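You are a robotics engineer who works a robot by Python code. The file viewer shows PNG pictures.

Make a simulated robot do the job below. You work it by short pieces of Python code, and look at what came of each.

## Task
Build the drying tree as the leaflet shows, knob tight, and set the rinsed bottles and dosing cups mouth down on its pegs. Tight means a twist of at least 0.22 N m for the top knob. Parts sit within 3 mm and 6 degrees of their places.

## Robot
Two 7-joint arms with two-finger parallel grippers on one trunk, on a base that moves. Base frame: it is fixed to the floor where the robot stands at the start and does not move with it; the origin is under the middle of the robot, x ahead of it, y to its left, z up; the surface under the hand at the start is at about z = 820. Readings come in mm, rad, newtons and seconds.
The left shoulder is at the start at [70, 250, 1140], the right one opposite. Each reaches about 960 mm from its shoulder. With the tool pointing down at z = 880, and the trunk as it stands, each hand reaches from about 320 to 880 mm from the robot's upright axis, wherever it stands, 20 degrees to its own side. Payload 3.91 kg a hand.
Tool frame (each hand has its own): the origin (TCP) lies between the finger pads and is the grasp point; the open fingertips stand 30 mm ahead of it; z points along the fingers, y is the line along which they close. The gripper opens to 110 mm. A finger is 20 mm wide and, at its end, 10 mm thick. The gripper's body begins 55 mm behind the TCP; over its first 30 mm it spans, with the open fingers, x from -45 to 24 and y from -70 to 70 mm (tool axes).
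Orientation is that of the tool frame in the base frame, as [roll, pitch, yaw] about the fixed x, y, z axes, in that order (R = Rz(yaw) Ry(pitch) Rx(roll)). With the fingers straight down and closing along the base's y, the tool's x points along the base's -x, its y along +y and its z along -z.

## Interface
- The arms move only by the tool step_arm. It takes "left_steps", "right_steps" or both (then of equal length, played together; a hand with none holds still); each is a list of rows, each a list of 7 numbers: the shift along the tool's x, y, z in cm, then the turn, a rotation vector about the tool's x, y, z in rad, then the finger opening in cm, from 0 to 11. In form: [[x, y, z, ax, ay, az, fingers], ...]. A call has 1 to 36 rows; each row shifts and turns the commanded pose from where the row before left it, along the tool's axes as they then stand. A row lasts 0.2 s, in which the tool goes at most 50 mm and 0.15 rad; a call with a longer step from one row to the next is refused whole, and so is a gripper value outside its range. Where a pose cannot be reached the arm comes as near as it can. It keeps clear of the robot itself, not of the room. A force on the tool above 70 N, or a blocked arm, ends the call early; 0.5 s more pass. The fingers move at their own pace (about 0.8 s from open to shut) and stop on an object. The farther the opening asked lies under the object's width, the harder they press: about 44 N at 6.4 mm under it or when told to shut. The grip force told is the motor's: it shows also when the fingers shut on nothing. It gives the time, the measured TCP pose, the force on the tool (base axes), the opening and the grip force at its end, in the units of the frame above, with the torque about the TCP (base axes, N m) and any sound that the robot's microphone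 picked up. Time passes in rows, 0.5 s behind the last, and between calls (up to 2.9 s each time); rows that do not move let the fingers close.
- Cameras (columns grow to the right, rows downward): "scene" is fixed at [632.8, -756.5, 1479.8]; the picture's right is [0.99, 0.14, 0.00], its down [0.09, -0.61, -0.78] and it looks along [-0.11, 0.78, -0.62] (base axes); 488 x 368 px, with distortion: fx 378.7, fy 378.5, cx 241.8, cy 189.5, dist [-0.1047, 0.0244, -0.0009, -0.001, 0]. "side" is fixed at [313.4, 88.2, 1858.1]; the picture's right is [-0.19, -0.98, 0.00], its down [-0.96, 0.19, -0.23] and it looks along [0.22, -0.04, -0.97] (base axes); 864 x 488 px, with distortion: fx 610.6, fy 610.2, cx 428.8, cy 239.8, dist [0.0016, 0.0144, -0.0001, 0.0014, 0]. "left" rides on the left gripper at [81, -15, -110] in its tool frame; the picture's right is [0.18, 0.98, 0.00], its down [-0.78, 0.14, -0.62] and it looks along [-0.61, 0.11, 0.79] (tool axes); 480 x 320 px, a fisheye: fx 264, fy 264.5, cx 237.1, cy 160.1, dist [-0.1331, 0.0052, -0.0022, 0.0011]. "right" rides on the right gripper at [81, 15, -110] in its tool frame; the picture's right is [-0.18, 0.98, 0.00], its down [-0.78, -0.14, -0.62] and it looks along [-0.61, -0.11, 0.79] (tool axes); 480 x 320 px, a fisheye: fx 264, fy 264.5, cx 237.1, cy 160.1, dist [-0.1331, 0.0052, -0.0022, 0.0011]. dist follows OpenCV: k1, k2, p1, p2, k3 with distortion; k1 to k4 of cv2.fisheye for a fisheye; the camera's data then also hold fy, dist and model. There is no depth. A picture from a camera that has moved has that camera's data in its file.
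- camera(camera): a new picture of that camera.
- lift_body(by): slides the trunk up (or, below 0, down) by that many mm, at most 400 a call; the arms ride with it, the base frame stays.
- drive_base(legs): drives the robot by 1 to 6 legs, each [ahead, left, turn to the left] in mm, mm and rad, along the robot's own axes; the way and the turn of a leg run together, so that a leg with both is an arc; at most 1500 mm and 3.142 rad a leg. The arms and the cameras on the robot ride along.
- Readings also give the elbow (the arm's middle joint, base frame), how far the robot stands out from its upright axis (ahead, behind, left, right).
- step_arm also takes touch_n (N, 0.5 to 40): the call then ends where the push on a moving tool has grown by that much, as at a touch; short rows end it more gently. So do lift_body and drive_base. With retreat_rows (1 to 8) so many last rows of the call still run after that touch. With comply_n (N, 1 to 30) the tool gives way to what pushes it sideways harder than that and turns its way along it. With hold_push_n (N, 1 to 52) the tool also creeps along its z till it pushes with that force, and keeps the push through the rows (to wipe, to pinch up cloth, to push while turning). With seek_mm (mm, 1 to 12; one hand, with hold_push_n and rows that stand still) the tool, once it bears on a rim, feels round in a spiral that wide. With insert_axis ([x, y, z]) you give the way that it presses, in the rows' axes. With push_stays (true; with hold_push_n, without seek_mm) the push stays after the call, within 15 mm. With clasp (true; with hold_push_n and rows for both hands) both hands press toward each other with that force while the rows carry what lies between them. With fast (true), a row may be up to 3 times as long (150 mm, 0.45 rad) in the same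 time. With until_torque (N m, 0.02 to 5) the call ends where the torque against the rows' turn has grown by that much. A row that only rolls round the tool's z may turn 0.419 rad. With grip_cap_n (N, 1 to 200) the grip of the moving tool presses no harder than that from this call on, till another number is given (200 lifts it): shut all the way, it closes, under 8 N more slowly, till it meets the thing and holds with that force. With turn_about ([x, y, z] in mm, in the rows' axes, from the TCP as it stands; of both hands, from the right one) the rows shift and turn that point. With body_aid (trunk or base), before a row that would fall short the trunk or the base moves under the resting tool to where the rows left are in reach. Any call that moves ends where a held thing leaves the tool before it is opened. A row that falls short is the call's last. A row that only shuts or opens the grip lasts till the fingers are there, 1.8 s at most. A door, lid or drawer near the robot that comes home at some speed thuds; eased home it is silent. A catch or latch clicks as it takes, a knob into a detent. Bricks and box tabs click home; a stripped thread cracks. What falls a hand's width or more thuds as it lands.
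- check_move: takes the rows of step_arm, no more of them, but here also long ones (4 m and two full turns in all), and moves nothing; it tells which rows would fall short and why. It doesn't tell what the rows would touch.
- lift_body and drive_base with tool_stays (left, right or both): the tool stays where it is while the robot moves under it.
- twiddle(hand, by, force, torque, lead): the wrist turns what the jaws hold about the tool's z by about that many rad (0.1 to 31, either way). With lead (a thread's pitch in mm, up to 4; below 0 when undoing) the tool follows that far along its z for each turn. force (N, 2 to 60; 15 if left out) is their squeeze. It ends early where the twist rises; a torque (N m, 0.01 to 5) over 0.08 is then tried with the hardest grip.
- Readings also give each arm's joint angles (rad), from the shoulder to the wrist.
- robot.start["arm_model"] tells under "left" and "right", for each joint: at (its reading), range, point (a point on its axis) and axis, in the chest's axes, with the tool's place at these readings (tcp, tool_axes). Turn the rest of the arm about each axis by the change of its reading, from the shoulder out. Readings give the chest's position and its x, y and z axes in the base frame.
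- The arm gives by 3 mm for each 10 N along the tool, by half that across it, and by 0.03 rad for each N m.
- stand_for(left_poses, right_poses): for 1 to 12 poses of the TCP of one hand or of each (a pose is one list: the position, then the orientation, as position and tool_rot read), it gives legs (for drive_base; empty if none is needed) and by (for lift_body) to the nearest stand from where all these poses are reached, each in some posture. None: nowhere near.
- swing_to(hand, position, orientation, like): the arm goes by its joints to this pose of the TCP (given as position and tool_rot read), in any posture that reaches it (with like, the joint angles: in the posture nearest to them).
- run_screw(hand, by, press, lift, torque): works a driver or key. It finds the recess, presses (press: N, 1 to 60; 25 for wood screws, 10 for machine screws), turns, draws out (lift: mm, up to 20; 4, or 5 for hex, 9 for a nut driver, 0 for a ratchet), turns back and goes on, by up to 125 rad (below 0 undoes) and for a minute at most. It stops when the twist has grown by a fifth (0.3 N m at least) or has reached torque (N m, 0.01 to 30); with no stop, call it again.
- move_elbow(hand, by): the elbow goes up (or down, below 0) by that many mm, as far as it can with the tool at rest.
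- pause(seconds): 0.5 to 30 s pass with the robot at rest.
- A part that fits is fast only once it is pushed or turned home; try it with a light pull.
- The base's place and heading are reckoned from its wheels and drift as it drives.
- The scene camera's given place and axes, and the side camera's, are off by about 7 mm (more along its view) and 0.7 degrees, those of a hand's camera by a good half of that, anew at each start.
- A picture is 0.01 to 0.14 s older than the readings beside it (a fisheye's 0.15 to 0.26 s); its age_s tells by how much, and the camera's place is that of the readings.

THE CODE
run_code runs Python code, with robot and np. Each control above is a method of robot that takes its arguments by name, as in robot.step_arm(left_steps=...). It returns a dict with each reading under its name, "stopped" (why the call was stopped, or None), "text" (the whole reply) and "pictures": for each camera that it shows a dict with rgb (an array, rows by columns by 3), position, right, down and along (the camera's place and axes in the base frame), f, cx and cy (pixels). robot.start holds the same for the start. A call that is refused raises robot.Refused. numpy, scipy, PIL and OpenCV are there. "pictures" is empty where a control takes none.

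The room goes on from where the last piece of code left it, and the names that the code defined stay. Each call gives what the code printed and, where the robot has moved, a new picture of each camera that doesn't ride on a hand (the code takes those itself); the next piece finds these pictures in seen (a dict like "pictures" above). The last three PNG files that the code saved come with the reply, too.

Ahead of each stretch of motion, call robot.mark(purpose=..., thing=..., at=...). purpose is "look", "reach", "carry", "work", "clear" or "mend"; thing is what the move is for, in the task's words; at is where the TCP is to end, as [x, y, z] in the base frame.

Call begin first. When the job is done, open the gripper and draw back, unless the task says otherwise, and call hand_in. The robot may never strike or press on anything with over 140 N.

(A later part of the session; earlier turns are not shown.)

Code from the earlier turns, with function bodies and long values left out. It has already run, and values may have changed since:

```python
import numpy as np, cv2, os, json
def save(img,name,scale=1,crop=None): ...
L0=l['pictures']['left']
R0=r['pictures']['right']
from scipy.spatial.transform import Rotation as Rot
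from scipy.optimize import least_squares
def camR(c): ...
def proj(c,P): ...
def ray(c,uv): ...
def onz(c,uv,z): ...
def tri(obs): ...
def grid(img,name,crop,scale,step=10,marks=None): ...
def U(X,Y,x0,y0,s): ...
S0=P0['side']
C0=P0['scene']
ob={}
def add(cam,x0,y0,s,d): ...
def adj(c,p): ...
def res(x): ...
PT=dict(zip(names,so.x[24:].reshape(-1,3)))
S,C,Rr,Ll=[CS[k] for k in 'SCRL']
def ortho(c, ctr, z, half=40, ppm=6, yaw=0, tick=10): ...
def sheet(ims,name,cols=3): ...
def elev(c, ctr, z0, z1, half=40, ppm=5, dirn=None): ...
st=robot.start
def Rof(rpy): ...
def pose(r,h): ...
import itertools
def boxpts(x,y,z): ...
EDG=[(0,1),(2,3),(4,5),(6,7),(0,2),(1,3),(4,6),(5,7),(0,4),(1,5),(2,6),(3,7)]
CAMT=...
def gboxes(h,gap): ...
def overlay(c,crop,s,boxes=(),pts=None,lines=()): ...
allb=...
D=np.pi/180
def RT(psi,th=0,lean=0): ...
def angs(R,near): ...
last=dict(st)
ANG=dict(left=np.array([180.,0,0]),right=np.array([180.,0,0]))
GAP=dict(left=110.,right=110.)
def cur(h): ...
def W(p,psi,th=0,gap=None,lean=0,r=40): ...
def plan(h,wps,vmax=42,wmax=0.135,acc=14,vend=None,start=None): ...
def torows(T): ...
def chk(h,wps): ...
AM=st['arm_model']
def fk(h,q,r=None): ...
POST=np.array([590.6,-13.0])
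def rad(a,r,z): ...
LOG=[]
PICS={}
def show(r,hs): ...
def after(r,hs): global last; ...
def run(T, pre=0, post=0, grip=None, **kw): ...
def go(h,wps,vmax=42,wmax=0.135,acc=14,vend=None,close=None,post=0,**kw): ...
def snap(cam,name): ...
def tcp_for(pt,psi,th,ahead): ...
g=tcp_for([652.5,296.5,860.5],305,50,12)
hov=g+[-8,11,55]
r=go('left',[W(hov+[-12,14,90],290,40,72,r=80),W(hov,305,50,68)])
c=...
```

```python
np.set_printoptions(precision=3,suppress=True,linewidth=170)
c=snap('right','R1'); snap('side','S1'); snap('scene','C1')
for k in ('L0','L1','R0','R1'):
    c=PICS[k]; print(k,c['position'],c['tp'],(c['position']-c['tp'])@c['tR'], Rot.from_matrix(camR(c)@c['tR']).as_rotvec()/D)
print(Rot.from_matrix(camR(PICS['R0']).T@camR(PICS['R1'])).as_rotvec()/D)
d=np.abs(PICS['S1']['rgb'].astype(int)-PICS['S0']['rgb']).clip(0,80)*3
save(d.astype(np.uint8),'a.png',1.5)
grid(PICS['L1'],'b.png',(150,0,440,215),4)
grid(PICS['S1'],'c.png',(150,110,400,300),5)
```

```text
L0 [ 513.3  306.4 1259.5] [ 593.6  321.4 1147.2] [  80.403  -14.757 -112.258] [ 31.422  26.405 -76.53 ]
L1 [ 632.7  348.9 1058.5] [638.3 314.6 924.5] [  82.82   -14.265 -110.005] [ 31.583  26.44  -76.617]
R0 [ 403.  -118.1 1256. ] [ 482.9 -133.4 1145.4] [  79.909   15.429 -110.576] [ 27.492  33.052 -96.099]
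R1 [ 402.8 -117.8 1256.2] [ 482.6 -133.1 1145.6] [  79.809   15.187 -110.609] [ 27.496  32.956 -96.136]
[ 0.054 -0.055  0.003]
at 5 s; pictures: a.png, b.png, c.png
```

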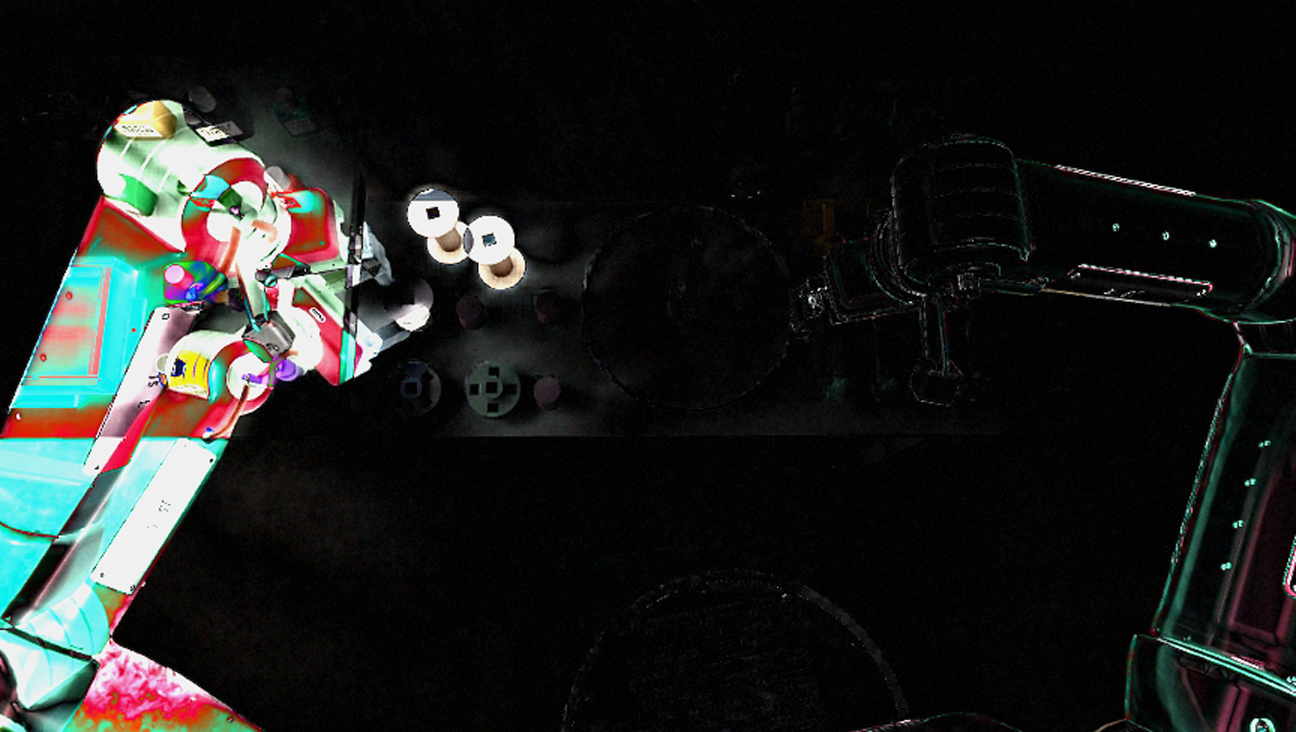

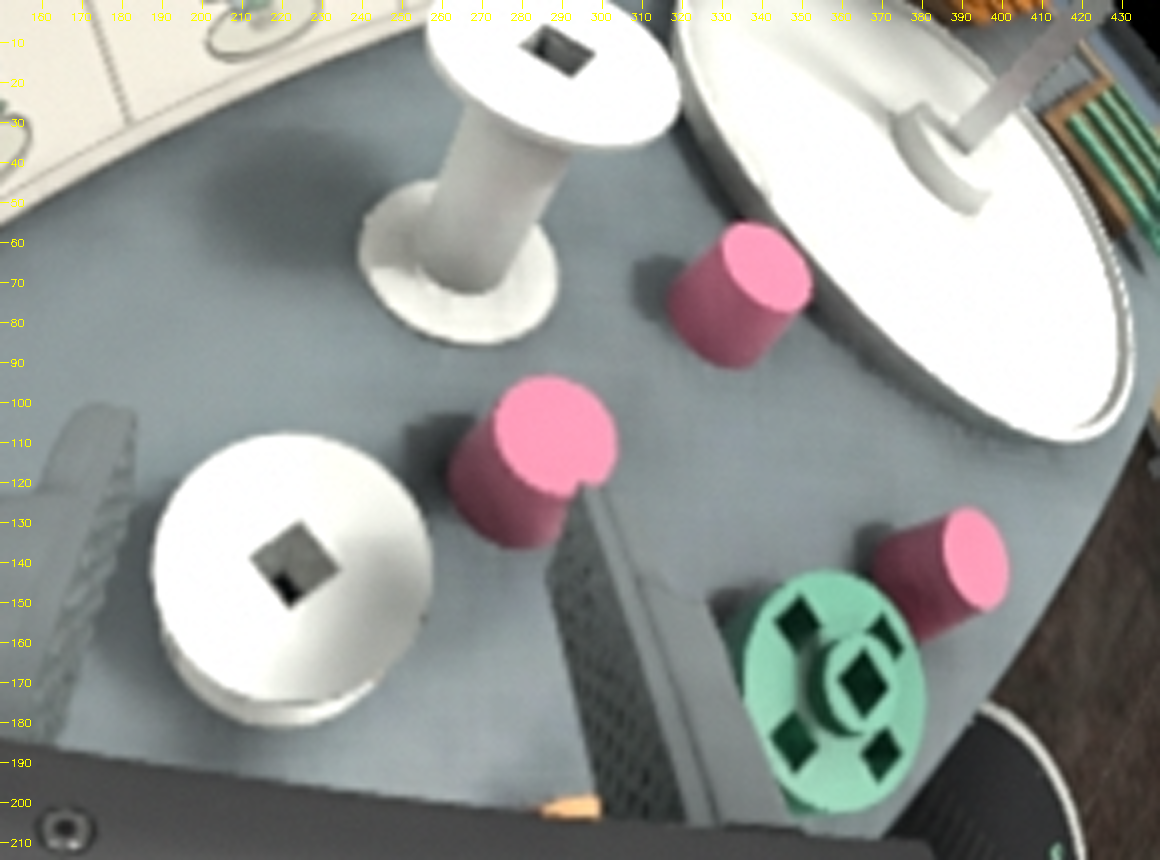

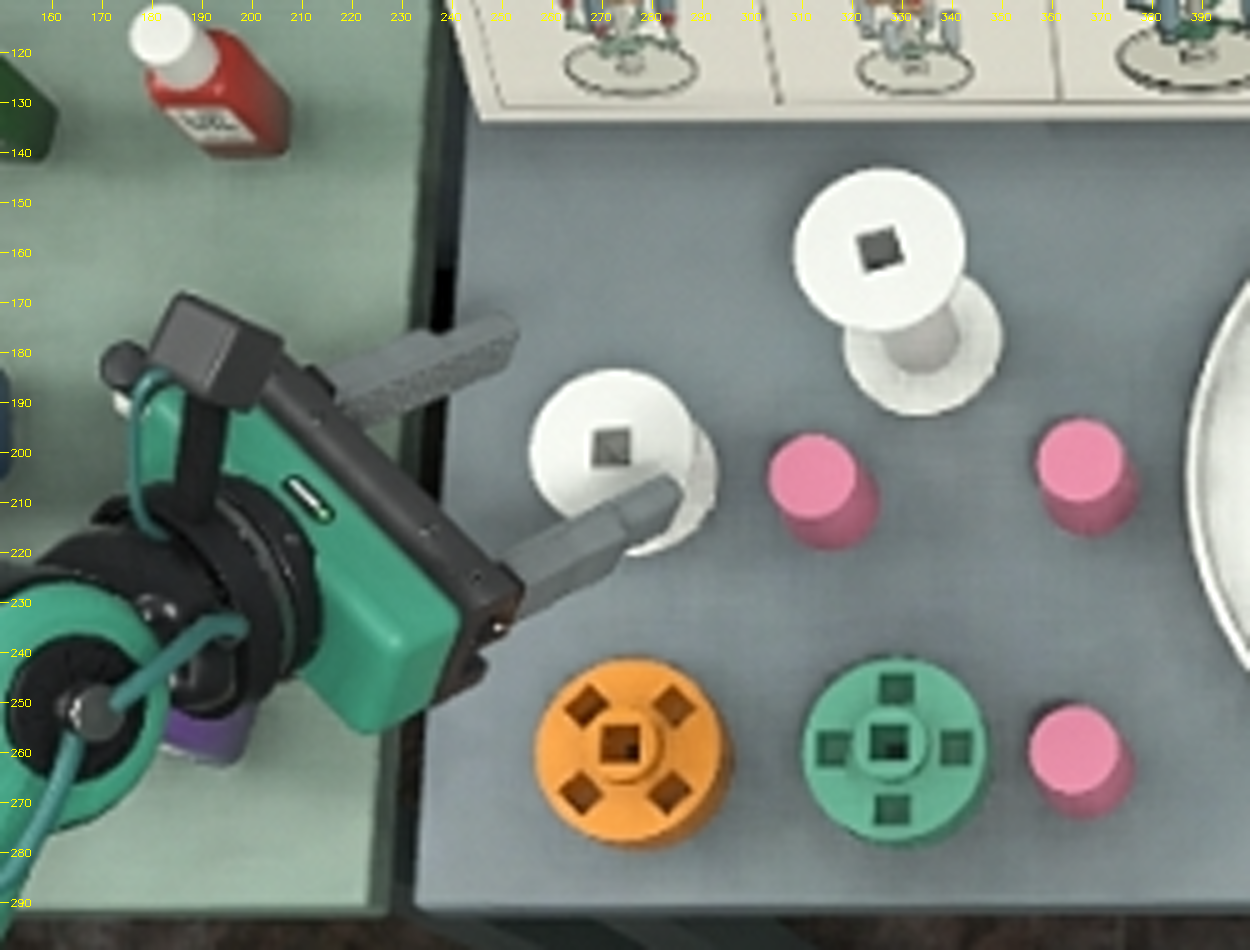

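```python
OB={}
nm={'S':'S0','C':'C0','R':'R0','L':'L0'}
for k,v in ob.items(): OB[k]=[(nm[c],uv) for c,uv in v]
def addo(pic,x0,y0,s,d):
    for k,(X,Y) in d.items():
        OB[k]=[o for o in OB.get(k,[]) if o[0]!=pic]+[(pic,U(X,Y,x0,y0,s))]
addo('S0',435,140,12,dict(boss=(292,748),tip=(381,200))); addo('C0',250,115,10,dict(boss=(187,872),tip=(229,117))); addo('R0',230,10,5,dict(boss=(437,403)))
addo('L1',150,0,4,dict(short=(295,565),cA=(555,437),cB=(765,269),cC=(976,558),gh=(865,682),long2=(558,51)))
addo('S1',150,110,5,dict(long2=(880,249)))
addo('S0',200,0,4,dict(lbl=(186,536))); addo('L0',0,0,5,dict(lbl=(1132,692))); addo('L1',0,0,2,dict(lbl=(206,176)))
addo('S1',150,110,5,dict(red=(160,35))); addo('L1',0,0,2,dict(red=(38,228))); addo('L0',0,0,2,dict(red=(537,348))); addo('C0',310,70,7,dict(red=(255,313)))
CP={k:np.zeros(6) for k in ('side','scene','left','right')}
def cal(c,p=None):
    p=CP[c['cam']] if p is None else p
    o=dict(c); M=camR(c); o['position']=c['position']+p[:3]@M
    o['right'],o['down'],o['along']=Rot.from_rotvec(p[3:]).as_matrix()@M; return o
K=lambda n:cal(PICS[n])
TOOLOB=[]  # (pic, uv, hand, tool point, pic giving the hand's pose, sigma)
def ba(verbose=True):
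    global PT
    names=[k for k in OB if len(OB[k])>=2]; cams=list(CP)
    X0=np.array([tri([(K(c),uv) for c,uv in OB[k]])[0] for k in names])
    sg=dict(side=[4,4,7,.008,.008,.008],scene=[4,4,7,.008,.008,.008],left=[2.5,2.5,3]+[.005]*3,right=[2.5,2.5,3]+[.005]*3)
    pics=sorted({c for k in names for c,_ in OB[k]}|{t[0] for t in TOOLOB}); hp=[p for p in pics if PICS[p]['cam'] in('left','right')]
    byp={p:[(j,uv) for j,k in enumerate(names) for c,uv in OB[k] if c==p] for p in pics}
    nX=3*len(names)
    def res(x):
        X=x[24:24+nX].reshape(-1,3); E=x[24+nX:].reshape(-1,6); r=[]
        for p in pics:
            q=x[6*cams.index(PICS[p]['cam']):][:6]; c=cal(PICS[p],q)
            c2=cal(PICS[p],q+E[hp.index(p)]) if p in hp else c
            if byp[p]: r+=list(((proj(c2,X[[j for j,_ in byp[p]]])-[uv for _,uv in byp[p]])/0.3).ravel())
            for t in TOOLOB:
                if t[0]==p: r+=list((proj(c,t[2])[0]-t[1])/t[3])
        for i,k in enumerate(cams): r+=list(x[6*i:6*i+6]/sg[k])
        r+=list((E/[.5,.5,.5,.0015,.0015,.0015]).ravel())
        return np.array(r)
    so=least_squares(res,np.r_[np.concatenate([CP[k] for k in cams]),X0.ravel(),np.zeros(6*len(hp))],loss='soft_l1',x_scale='jac')
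    for i,k in enumerate(cams): CP[k]=so.x[6*i:6*i+6]
    PT={**PT,**dict(zip(names,so.x[24:24+nX].reshape(-1,3)))}
    if verbose:
        for k in cams: print(k,CP[k]*[1,1,1,57.3,57.3,57.3])
        print('rms',np.sqrt(np.mean(so.fun**2)))
        for p,e in zip(hp,so.x[24+nX:].reshape(-1,6)): print(' ',p,e*[1,1,1,57.3,57.3,57.3])
    return names
for k in ba(): print(k,PT[k].round(1),max(np.abs(proj(K(c),PT[k])[0]-uv).max() for c,uv in OB[k]).round(1))
def fingers(c,gap,h=None,pose_=None):
    p,R=pose_ or (c['tp'],c['tR'])
    return [p+boxpts((-10,10),(s*gap/2,s*(gap/2+10)),(0,30))@R.T for s in (1,-1)]
sheet([overlay(K('L1'),(140,80,340,200),5,fingers(PICS['L1'],68.1)),overlay(K('L0'),(120,80,360,200),5,fingers(PICS['L0'],110))],'a.png',1)
sheet([overlay(K('S1'),(200,160,300,240),8,fingers(PICS['L1'],68.1)),overlay(K('C1'),(260,90,320,150),10,fingers(PICS['L1'],68.1))],'b.png',2)
```

```text
side [-2.167 -1.217  6.595  0.37   0.278  0.051]
scene [ 1.124  3.16  -3.653 -0.272  0.304  0.053]
left [ 0.396  1.903 -5.877  0.161  0.076  0.019]
right [ 0.982  1.427  2.011  0.188  0.159 -0.511]
rms 0.5213299563385174
  L0 [-0.011  0.006 -0.13   0.03   0.029 -0.024]
  L1 [ 0.026  0.055  0.051 -0.016 -0.022  0.026]
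  R0 [ 0.037  0.05   0.047  0.014  0.013 -0.023]
long [728.4 247.3 919. ] 0.3
short [654.9 298.1 864.8] 0.2
oh [554.4 310.4 859.7] 0.5
gh [538.2 222.3 860.1] 0.4
cA [634.1 233.7 857.9] 0.2
cB [622.2 144.  858.4] 0.3
cC [524.2 162.6 859.4] 0.2
cD [ 852.6 -139.2  857.5] 0.1
knob [ 741.8 -109.1  851.3] 0.2
b1 [ 783.1 -182.8  921.3] 0.4
b2 [ 772.1 -241.2  921.3] 0.4
b3 [ 761.1 -299.4  921. ] 0.1
b4 [ 750.2 -357.7  920.8] 0.2
g1 [ 462.7 -153.6  895.7] 0.4
g2 [ 453.5 -204.2  895.1] 0.2
g4 [ 434.2 -305.4  894.6] 0.1
g3 [ 443.8 -254.4  895.4] 0.1
o2 [ 616.6 -235.6  873.2] 0.1
o3 [ 606.8 -286.9  874.4] 0.2
boss [592.5 -11.6 852.4] 0.3
tip [ 593.   -11.9 1072.2] 0.0
long2 [686.1 192.2 919. ] 0.2
lbl [796.4 334.2 830.3] 0.5
red [813.  418.5 903.6] 1.0
at 5 s; pictures: a.png, b.png
```

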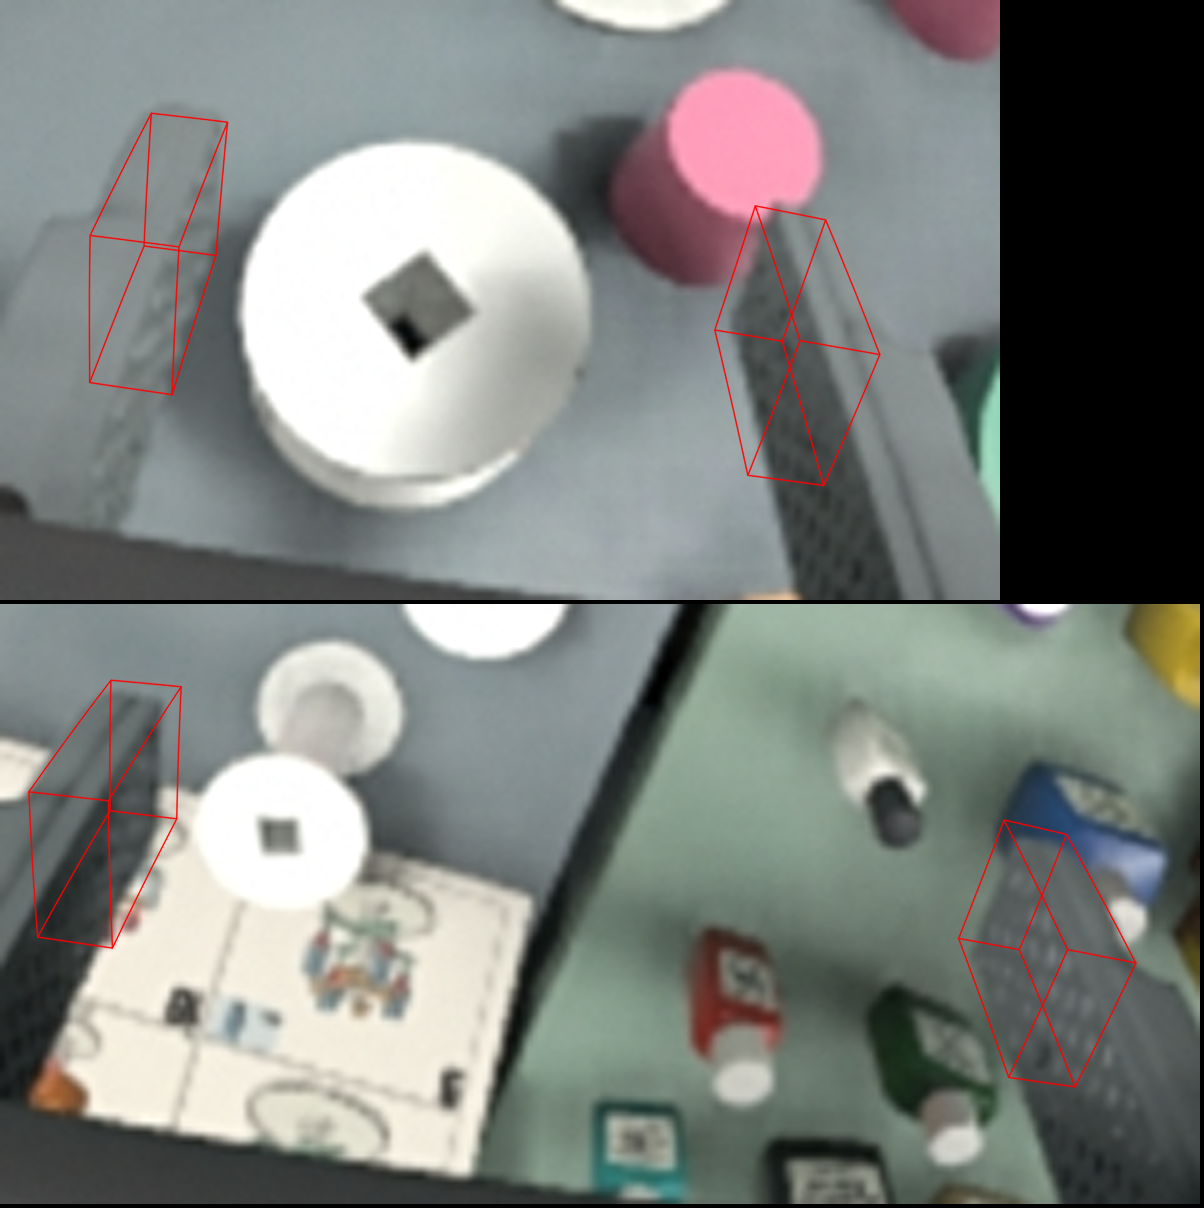

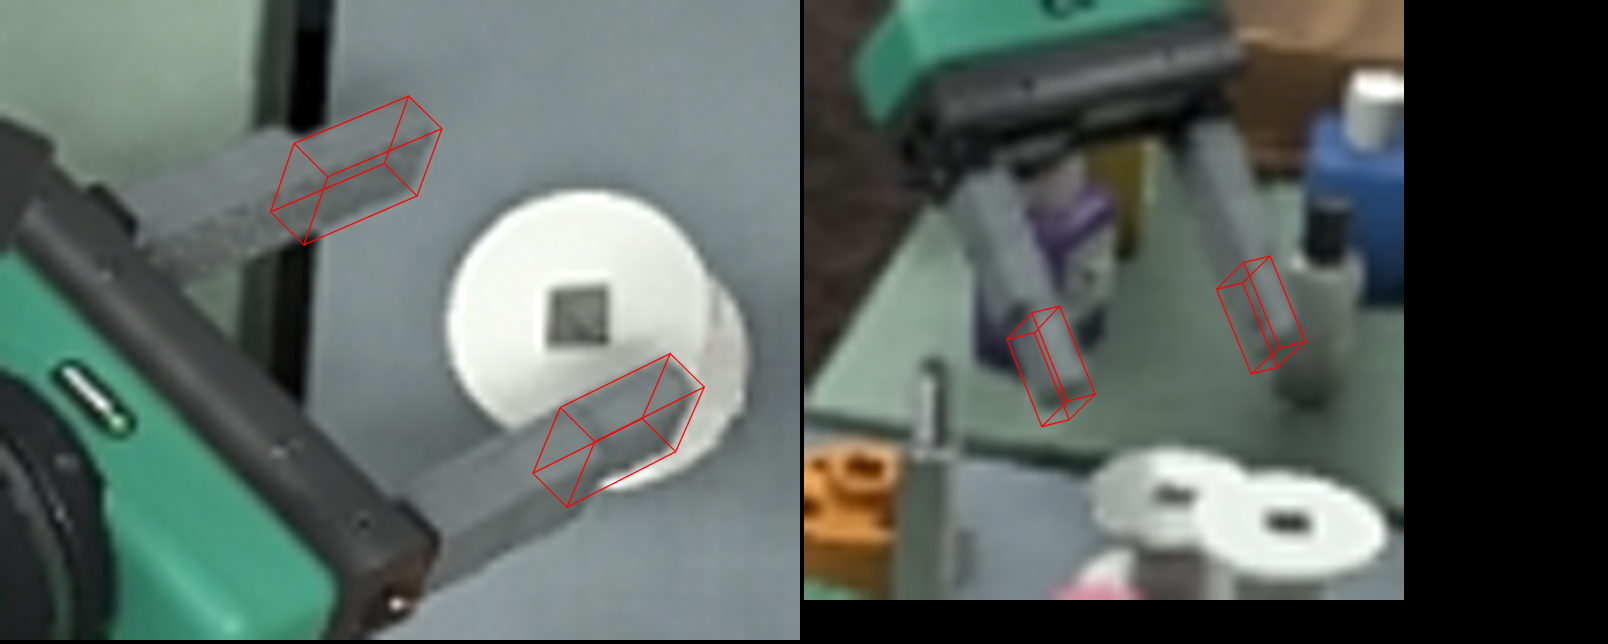

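```python
MR={}
for h,ks in (('left',('L0','L1')),('right',('R0','R1'))):
    MR[h]=Rot.from_matrix([camR(PICS[k])@PICS[k]['tR'] for k in ks]).mean().as_matrix(); print(MR[h])
def campose(c):
    h=c['cam']; R=camR(c).T@MR[h]; return c['position']-R@CAMT[h][0],R
for k in ('L0','L1','R0','R1'): PICS[k]['rp']=PICS[k]['tp']; PICS[k]['tp'],PICS[k]['tR']=campose(PICS[k])
HP={}
def refresh():
    for h in ('left','right'):
        c=dict(robot.camera(camera=h)['pictures'][h]); c['cam']=h; c['tp'],c['tR']=campose(c); c['rp']=np.array(last[h+'_position']); HP[h]=c
def cur(h):
    c=HP[h]; return np.r_[c['tp'],angs(c['tR'],ANG[h]),GAP[h]]
def after(r,hs):
    global last
    last={**last,**{k:v for k,v in r.items() if k!='pictures'}}; LOG.append(last); refresh()
    for h in ('left','right'): ANG[h]=cur(h)[3:6]
    show(last,hs); return r
def snap(cam,name):
    if cam in HP: c=HP[cam]
    else: c=dict(robot.camera(camera=cam)['pictures'][cam]); c['cam']=cam
    PICS[name]=c; return c
refresh(); np.set_printoptions(precision=2)
print(cur('left'))
g=tcp_for(PT['short']-[0,0,2],305,50,12); print(g)
robot.mark(purpose='reach',thing='short spacer',at=list(g))
r=go('left',[W(g+[-1,1,22],305,50,66,r=15),W(g,305,50,66)],vmax=25,acc=8,close=45,grip_cap_n=30)
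snap('left','L2'); snap('side','S2')
print(HP['left']['tp']-HP['left']['rp'])
save(overlay(K('L2'),(120,40,360,210),5,fingers(PICS['L2'],last['left_finger_gap'])),'a.png')
```

```text
[[ 0.178  0.984  0.001]
 [-0.775  0.141 -0.615]
 [-0.606  0.109  0.788]]
[[-0.177  0.984  0.001]
 [-0.777 -0.139 -0.614]
 [-0.604 -0.11   0.79 ]]
[638.24 313.31 925.88 305.16  50.08  -0.51  68.  ]
[649.66 305.67 870.51]
rows 6
left p [649.42 306.34 868.51] ang [305.15  49.95   0.01] gap 53.1 grip 28.0 F [-0.4, -0.3, 1.3] T [0.01, -0.05, 0.01] q [ 1.38  1.13 -1.69  1.69 -1.11  0.53 -0.77] elb [255.6, 602.4, 1096.9]
t 7.8 stopped: None ["left joints allow a turn about the tool's z of: [2.269, -4.538]"]
 err [-0.24  0.66 -2.    0.15 -0.05  0.01]
[-0.48 -0.66  0.31]
at 8 s; pictures: scene, side, a.png
```

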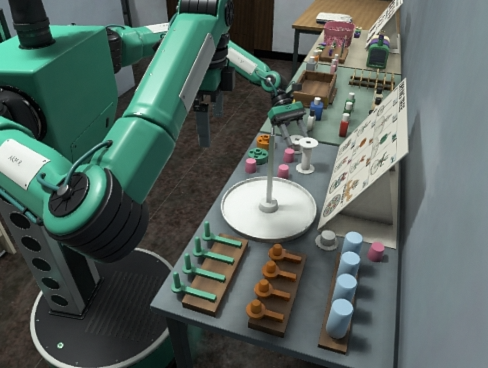

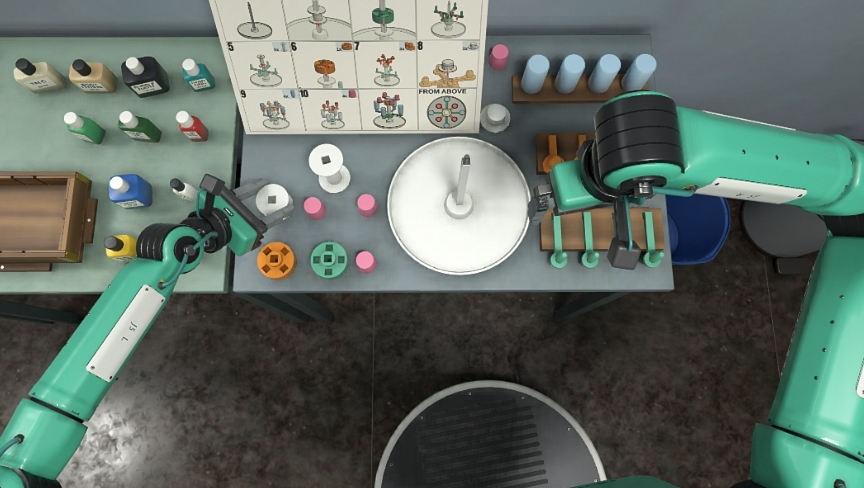

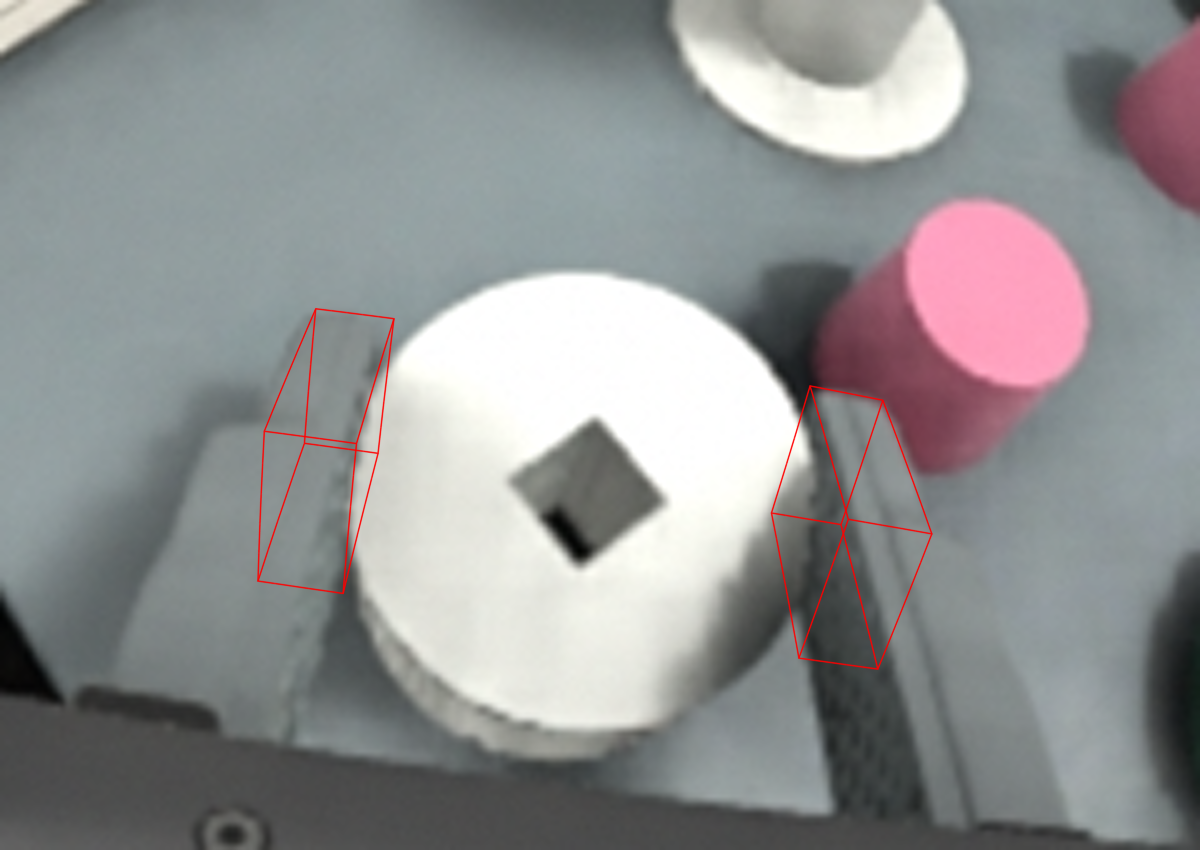

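```python
def edgefit_circle(c,ctr,z,r0,arc=(0,360),span=2.0,pol=None,n=72,normal=None,chan=None,dbg=False):
    # fits a level circle at height z to image edges; returns centre xy, radius, rms, edge pixels
    img=c['rgb'].astype(np.float32); ctr=np.array(ctr[:2],float); r=r0
    for it in range(2):
        a=np.linspace(arc[0],arc[1],n,endpoint=False)*D; t=np.linspace(-span,span,41)
        P=ctr+(r+t[None,:,None])*np.c_[np.cos(a),np.sin(a)][:,None,:]
        uv=proj(c,np.c_[P.reshape(-1,2),np.full(P.size//2,z)]).reshape(n,41,2).astype(np.float32)
        from scipy.ndimage import map_coordinates, gaussian_filter1d
        v=np.stack([map_coordinates(img[...,k],[uv[...,1],uv[...,0]],order=3,mode='nearest') for k in range(3)],-1)
        gr=gaussian_filter1d(v,2,axis=1,order=1,mode='nearest')
        gm=np.linalg.norm(gr,axis=2) if pol is None else pol*gr.sum(2)
        j=gm.argmax(1); w=gm.max(1); ok=(j>1)&(j<39)&(w>0.35*np.median(w))
        E=P[np.arange(n),j][ok]
        so=least_squares(lambda x:np.linalg.norm(E-x[:2],axis=1)-x[2],np.r_[ctr,r],loss='cauchy',f_scale=0.3); ctr=so.x[:2]; r=so.x[2]
    return ctr,r,np.median(np.abs(so.fun)),ok.sum()
def sqfit(c,corners,z):
    P=onz(c,corners,z)[:,:2]; m=P.mean(0); d=P-m
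    a=np.angle(np.sum(np.exp(4j*(np.arctan2(d[:,1],d[:,0])-np.pi/4))))/4/D
    return m,a,np.linalg.norm(d,axis=1).mean()*2**.5
cs=[U(x,y,120,40,5) for x,y in ((596,414),(669,500),(582,570),(508,481))]
print(sqfit(K('L2'),cs,864.8), edgefit_circle(K('L2'),PT['short'],864.8,28), edgefit_circle(K('L1'),PT['short'],864.8,28), edgefit_circle(K('S0'),PT['short'],864.8,28))
print(sqfit(K('L1'),[U(x,y,150,0,4) for x,y in ((301,519),(342,567),(291,610),(249,559))],864.8))
c=PICS['L2']; m=edgefit_circle(K('L2'),PT['short'],864.8,28)[0]
INH=(np.r_[m,864.8]-c['tp'])@c['tR']; print('top centre in tool',INH)
POST=PT['boss'][:2]*.5+PT['tip'][:2]*.5
tgt=np.r_[POST,1128]-RT(303,50)@INH
p0=cur('left')[:3]; stop=tgt+np.array([13,66,0])
robot.mark(purpose='carry',thing='short spacer',at=list(tgt-[0,0,235]))
r=go('left',[W(p0+[0,0,110],305,50,r=70),W(stop+[10,50,-10],303,50,r=60),W(stop,303,50)])
snap('left','L3'); snap('side','S3'); snap('scene','C3')
save(overlay(K('L3'),(160,20,400,200),5,pts=[np.r_[POST,1072],np.r_[POST,1053],PICS['L3']['tp']+PICS['L3']['tR']@INH]),'a.png')
```

```text
(array([654.78, 299.76]), np.float64(-7.959746844834263), np.float64(13.072227736456922)) (array([655.  , 299.71]), np.float64(27.183251564950567), np.float64(0.10357508711090979), np.int64(66)) (array([655.29, 298.25]), np.float64(27.866219335012936), np.float64(0.09545493966863638), np.int64(64)) (array([655.01, 298.06]), np.float64(27.62496551699073), np.float64(0.10580234754541351), np.int64(71))
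(array([655.07, 297.88]), np.float64(-7.658033089782341), np.float64(13.139123095584852))
top centre in tool [ 2.71 -0.75  8.99]
rows 13
left p [ 598.76   60.83 1132.08] ang [303.    50.18   0.4 ] gap 53.1 grip 28.5 F [0.5, 0.5, -0.7] T [0.02, 0.0, -0.03] q [ 1.92  0.77 -1.68  1.95 -1.5   0.75  0.27] elb [353.5, 513.9, 1231.9]
t 11.4 stopped: None ["left joints allow a turn about the tool's z of: [3.142, -2.793]"]
 err [-1.66 -0.26  0.37  0.    0.18  0.4 ]
at 11 s; pictures: scene, side, a.png
```

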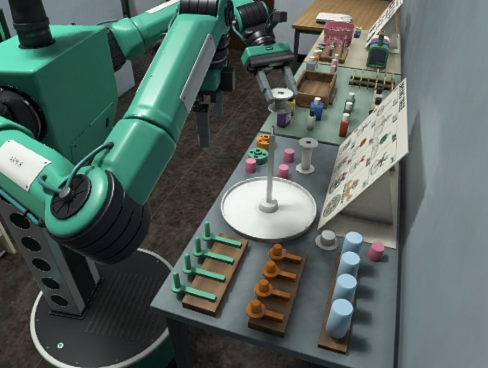

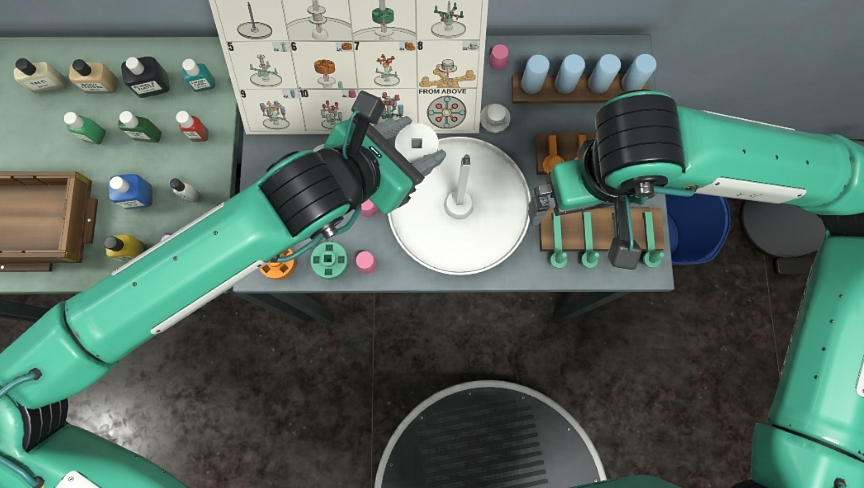

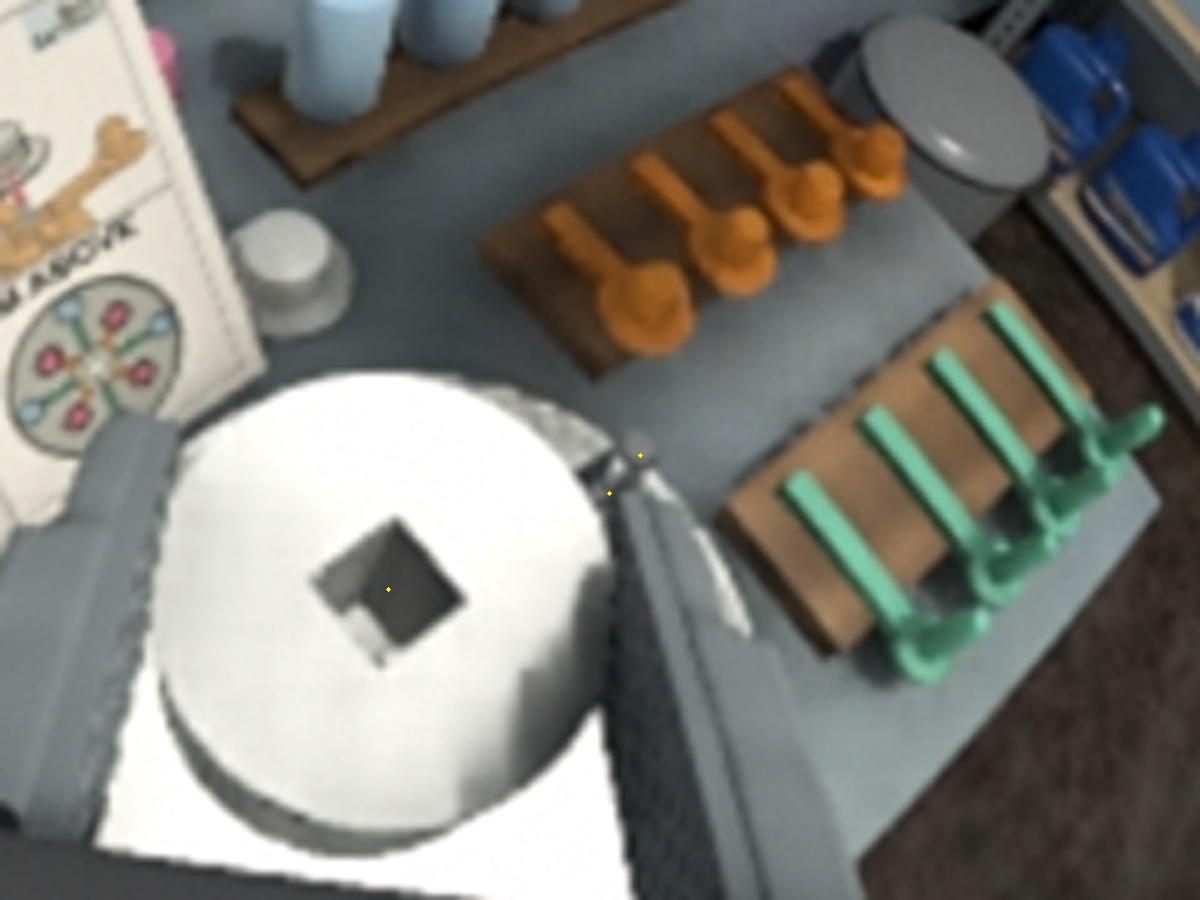

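```python
grid(PICS['S3'],'a.png',(390,115,485,215),10)
grid(PICS['C3'],'b.png',(255,75,305,150),14)
grid(PICS['L3'],'c.png',(265,95,305,135),20,5)
```

```text
at 11 s; pictures: a.png, b.png, c.png
```

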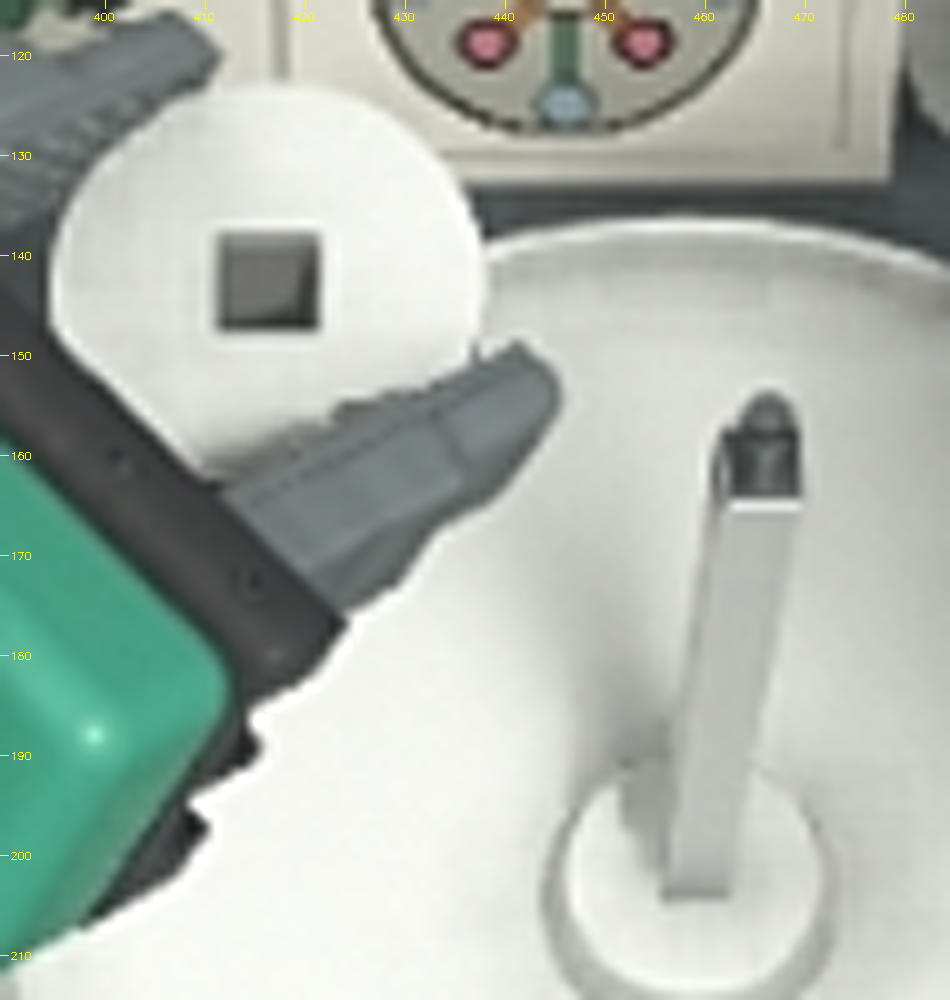

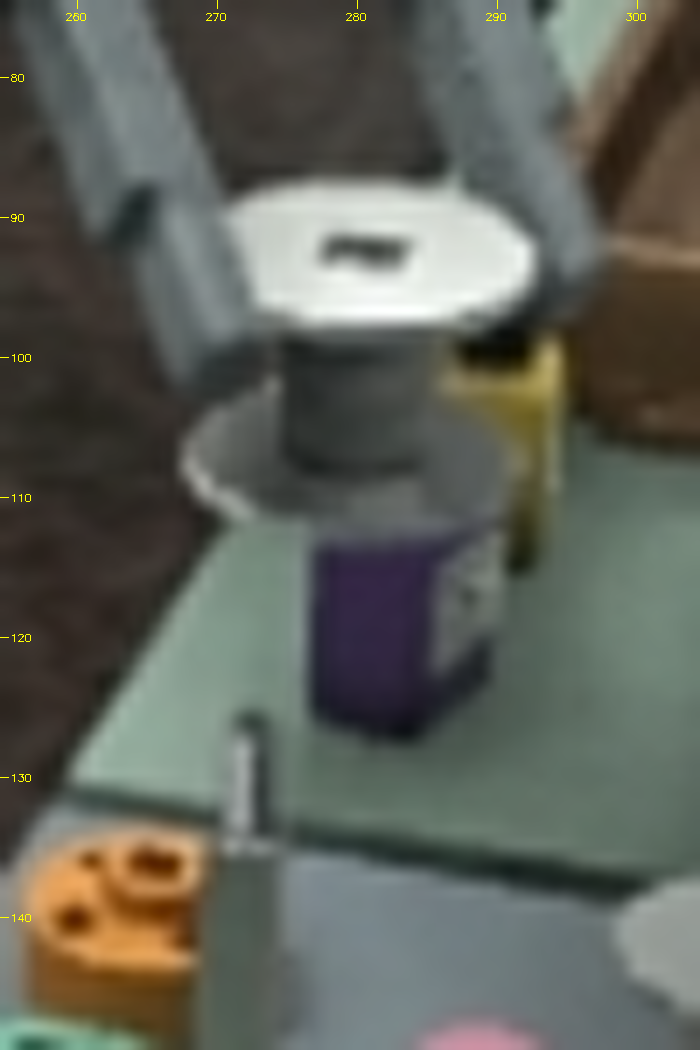

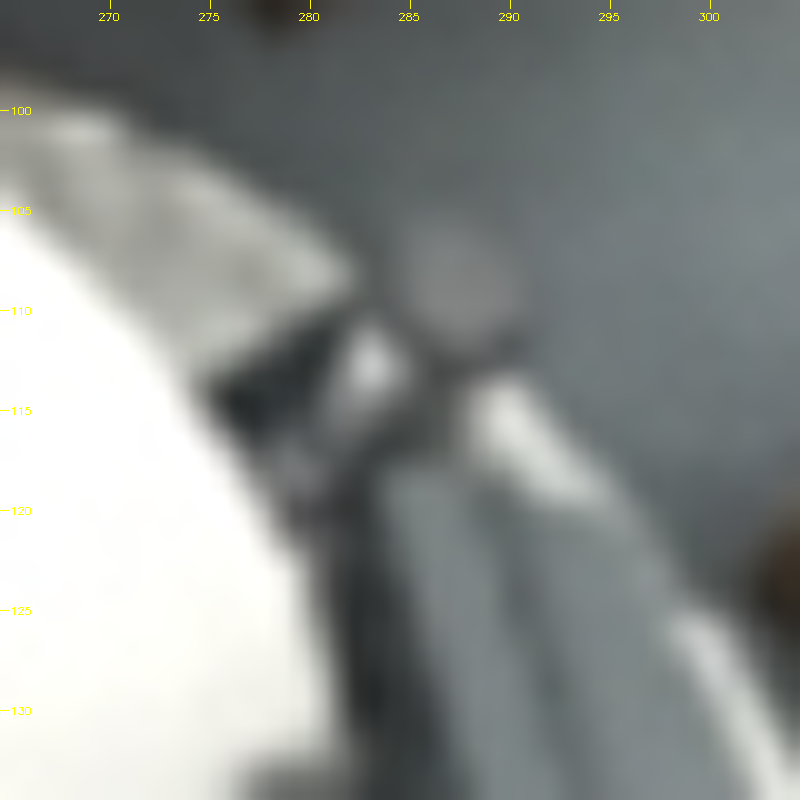

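```python
addo('S3',390,115,10,dict(held3=(268,281))); addo('C3',255,75,14,dict(held3=(366,251))); addo('L3',160,20,5,dict(held3=(389,590),knob=(284,246),g1=(977,620),g4=(1153,417),o2=(747,222),o3=(820,178)))
addo('L3',265,95,20,dict(tip=(460,285))); addo('L2',120,40,5,dict(cA=(997,293)))
for k in ba(): print(k,PT[k].round(1),max(np.abs(proj(K(c),PT[k])[0]-uv).max() for c,uv in OB[k]).round(1))
z=PT['held3'][2]
print(edgefit_circle(K('L3'),PT['held3'],z,28,arc=(-110,0)),edgefit_circle(K('L3'),PT['held3'],z,28),edgefit_circle(K('S3'),PT['held3'],z,28))
print(sqfit(K('L3'),[U(x,y,160,20,5) for x,y in ((396,516),(468,598),(382,668),(309,581))],z))
print(sqfit(K('S3'),[U(x,y,390,115,10) for x,y in ((216,231),(320,231),(321,331),(216,331))],z))
def circ(ctr,z,r,n=48): a=np.linspace(0,2*np.pi,n); return np.c_[ctr[0]+r*np.cos(a),ctr[1]+r*np.sin(a),np.full(n,z)]
def sq(ctr,z,w,yaw,w2=None):
    w2=w2 or w; e=np.array([np.cos(yaw*D),np.sin(yaw*D)]); f=np.array([-e[1],e[0]])
    return np.array([np.r_[np.array(ctr[:2])+a*w/2*e+b*w2/2*f,z] for a,b in((1,1),(1,-1),(-1,-1),(-1,1),(1,1))])
H=PT['held3']; POST=PT['boss'][:2]*.5+PT['tip'][:2]*.5
ln=[circ(H,z,28),circ(H,z-40,28),sq(H,z,13.2,-10.5),sq(H,z-40,13.2,-10.5),sq(POST,1053,12,-10.6),sq(POST,853,12,-10.6),circ(POST,PT['tip'][2],4)]
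sheet([overlay(K('L3'),(180,80,300,200),6,lines=ln),overlay(K('C3'),(255,75,305,150),10,lines=ln)],'a.png',2)
save(overlay(K('S3'),(390,115,485,215),10,lines=ln),'b.png')
```

```text
side [-0.46 -0.3   4.68  0.28  0.34  0.18]
scene [ 2.31  3.04 -6.55 -0.21  0.34  0.23]
left [ 0.28  0.59 -6.6   0.41  0.01  0.11]
right [ 0.57  2.34  1.54  0.26  0.16 -0.36]
rms 0.5971813715727247
  L0 [ 0.03 -0.01 -0.2   0.01  0.03  0.01]
  L1 [-0.37  0.31  0.14 -0.    0.04  0.07]
  L2 [ 0.25 -0.48 -0.17 -0.04 -0.03  0.01]
  L3 [ 0.06  0.12  0.14  0.06 -0.04 -0.07]
  R0 [ 0.02  0.07  0.04  0.02  0.01 -0.02]
long [729.  247.5 919. ] 0.3
short [655.5 298.3 864.3] 0.7
oh [554.5 310.3 859.2] 0.5
gh [538.4 221.9 859.8] 0.7
cA [634.6 233.8 857.4] 0.9
cB [622.9 143.7 858. ] 0.4
cC [524.5 162.1 859.2] 0.5
cD [ 854.5 -139.6  857.8] 0.2
knob [ 743.4 -109.5  851.2] 0.4
b1 [ 784.7 -183.5  921.7] 0.4
b2 [ 773.8 -242.   921.6] 0.4
b3 [ 763.  -300.4  921.4] 0.1
b4 [ 752.1 -358.8  921.2] 0.3
g1 [ 463.7 -154.9  895.2] 0.6
g2 [ 454.5 -205.7  894.8] 0.2
g4 [ 435.3 -307.1  894.7] 0.4
g3 [ 444.9 -256.1  895.1] 0.1
o2 [ 618.4 -237.   873.5] 1.3
o3 [ 608.8 -288.2  874.1] 0.8
boss [593.5 -12.3 852.3] 0.3
tip [ 593.5  -12.9 1072.8] 0.6
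long2 [687.  192.2 918.6] 0.7
lbl [797.5 334.9 829.4] 0.6
red [813.4 419.2 903.9] 0.9
held3 [ 604.4   52.7 1125.6] 0.4
(array([604.81,  53.02]), np.float64(28.325418279169114), np.float64(0.0985720074648615), np.int64(72)) (array([604.94,  52.64]), np.float64(27.957034792023865), np.float64(0.12722475038915704), np.int64(65)) (array([604.43,  52.65]), np.float64(27.347612160575203), np.float64(0.23756165558108577), np.int64(54))
(array([604.67,  52.57]), np.float64(-9.514382618651082), np.float64(13.144091752747826))
(array([604.52,  52.6 ]), np.float64(-10.652341878056552), np.float64(13.377748170708594))
at 11 s; pictures: a.png, b.png
```

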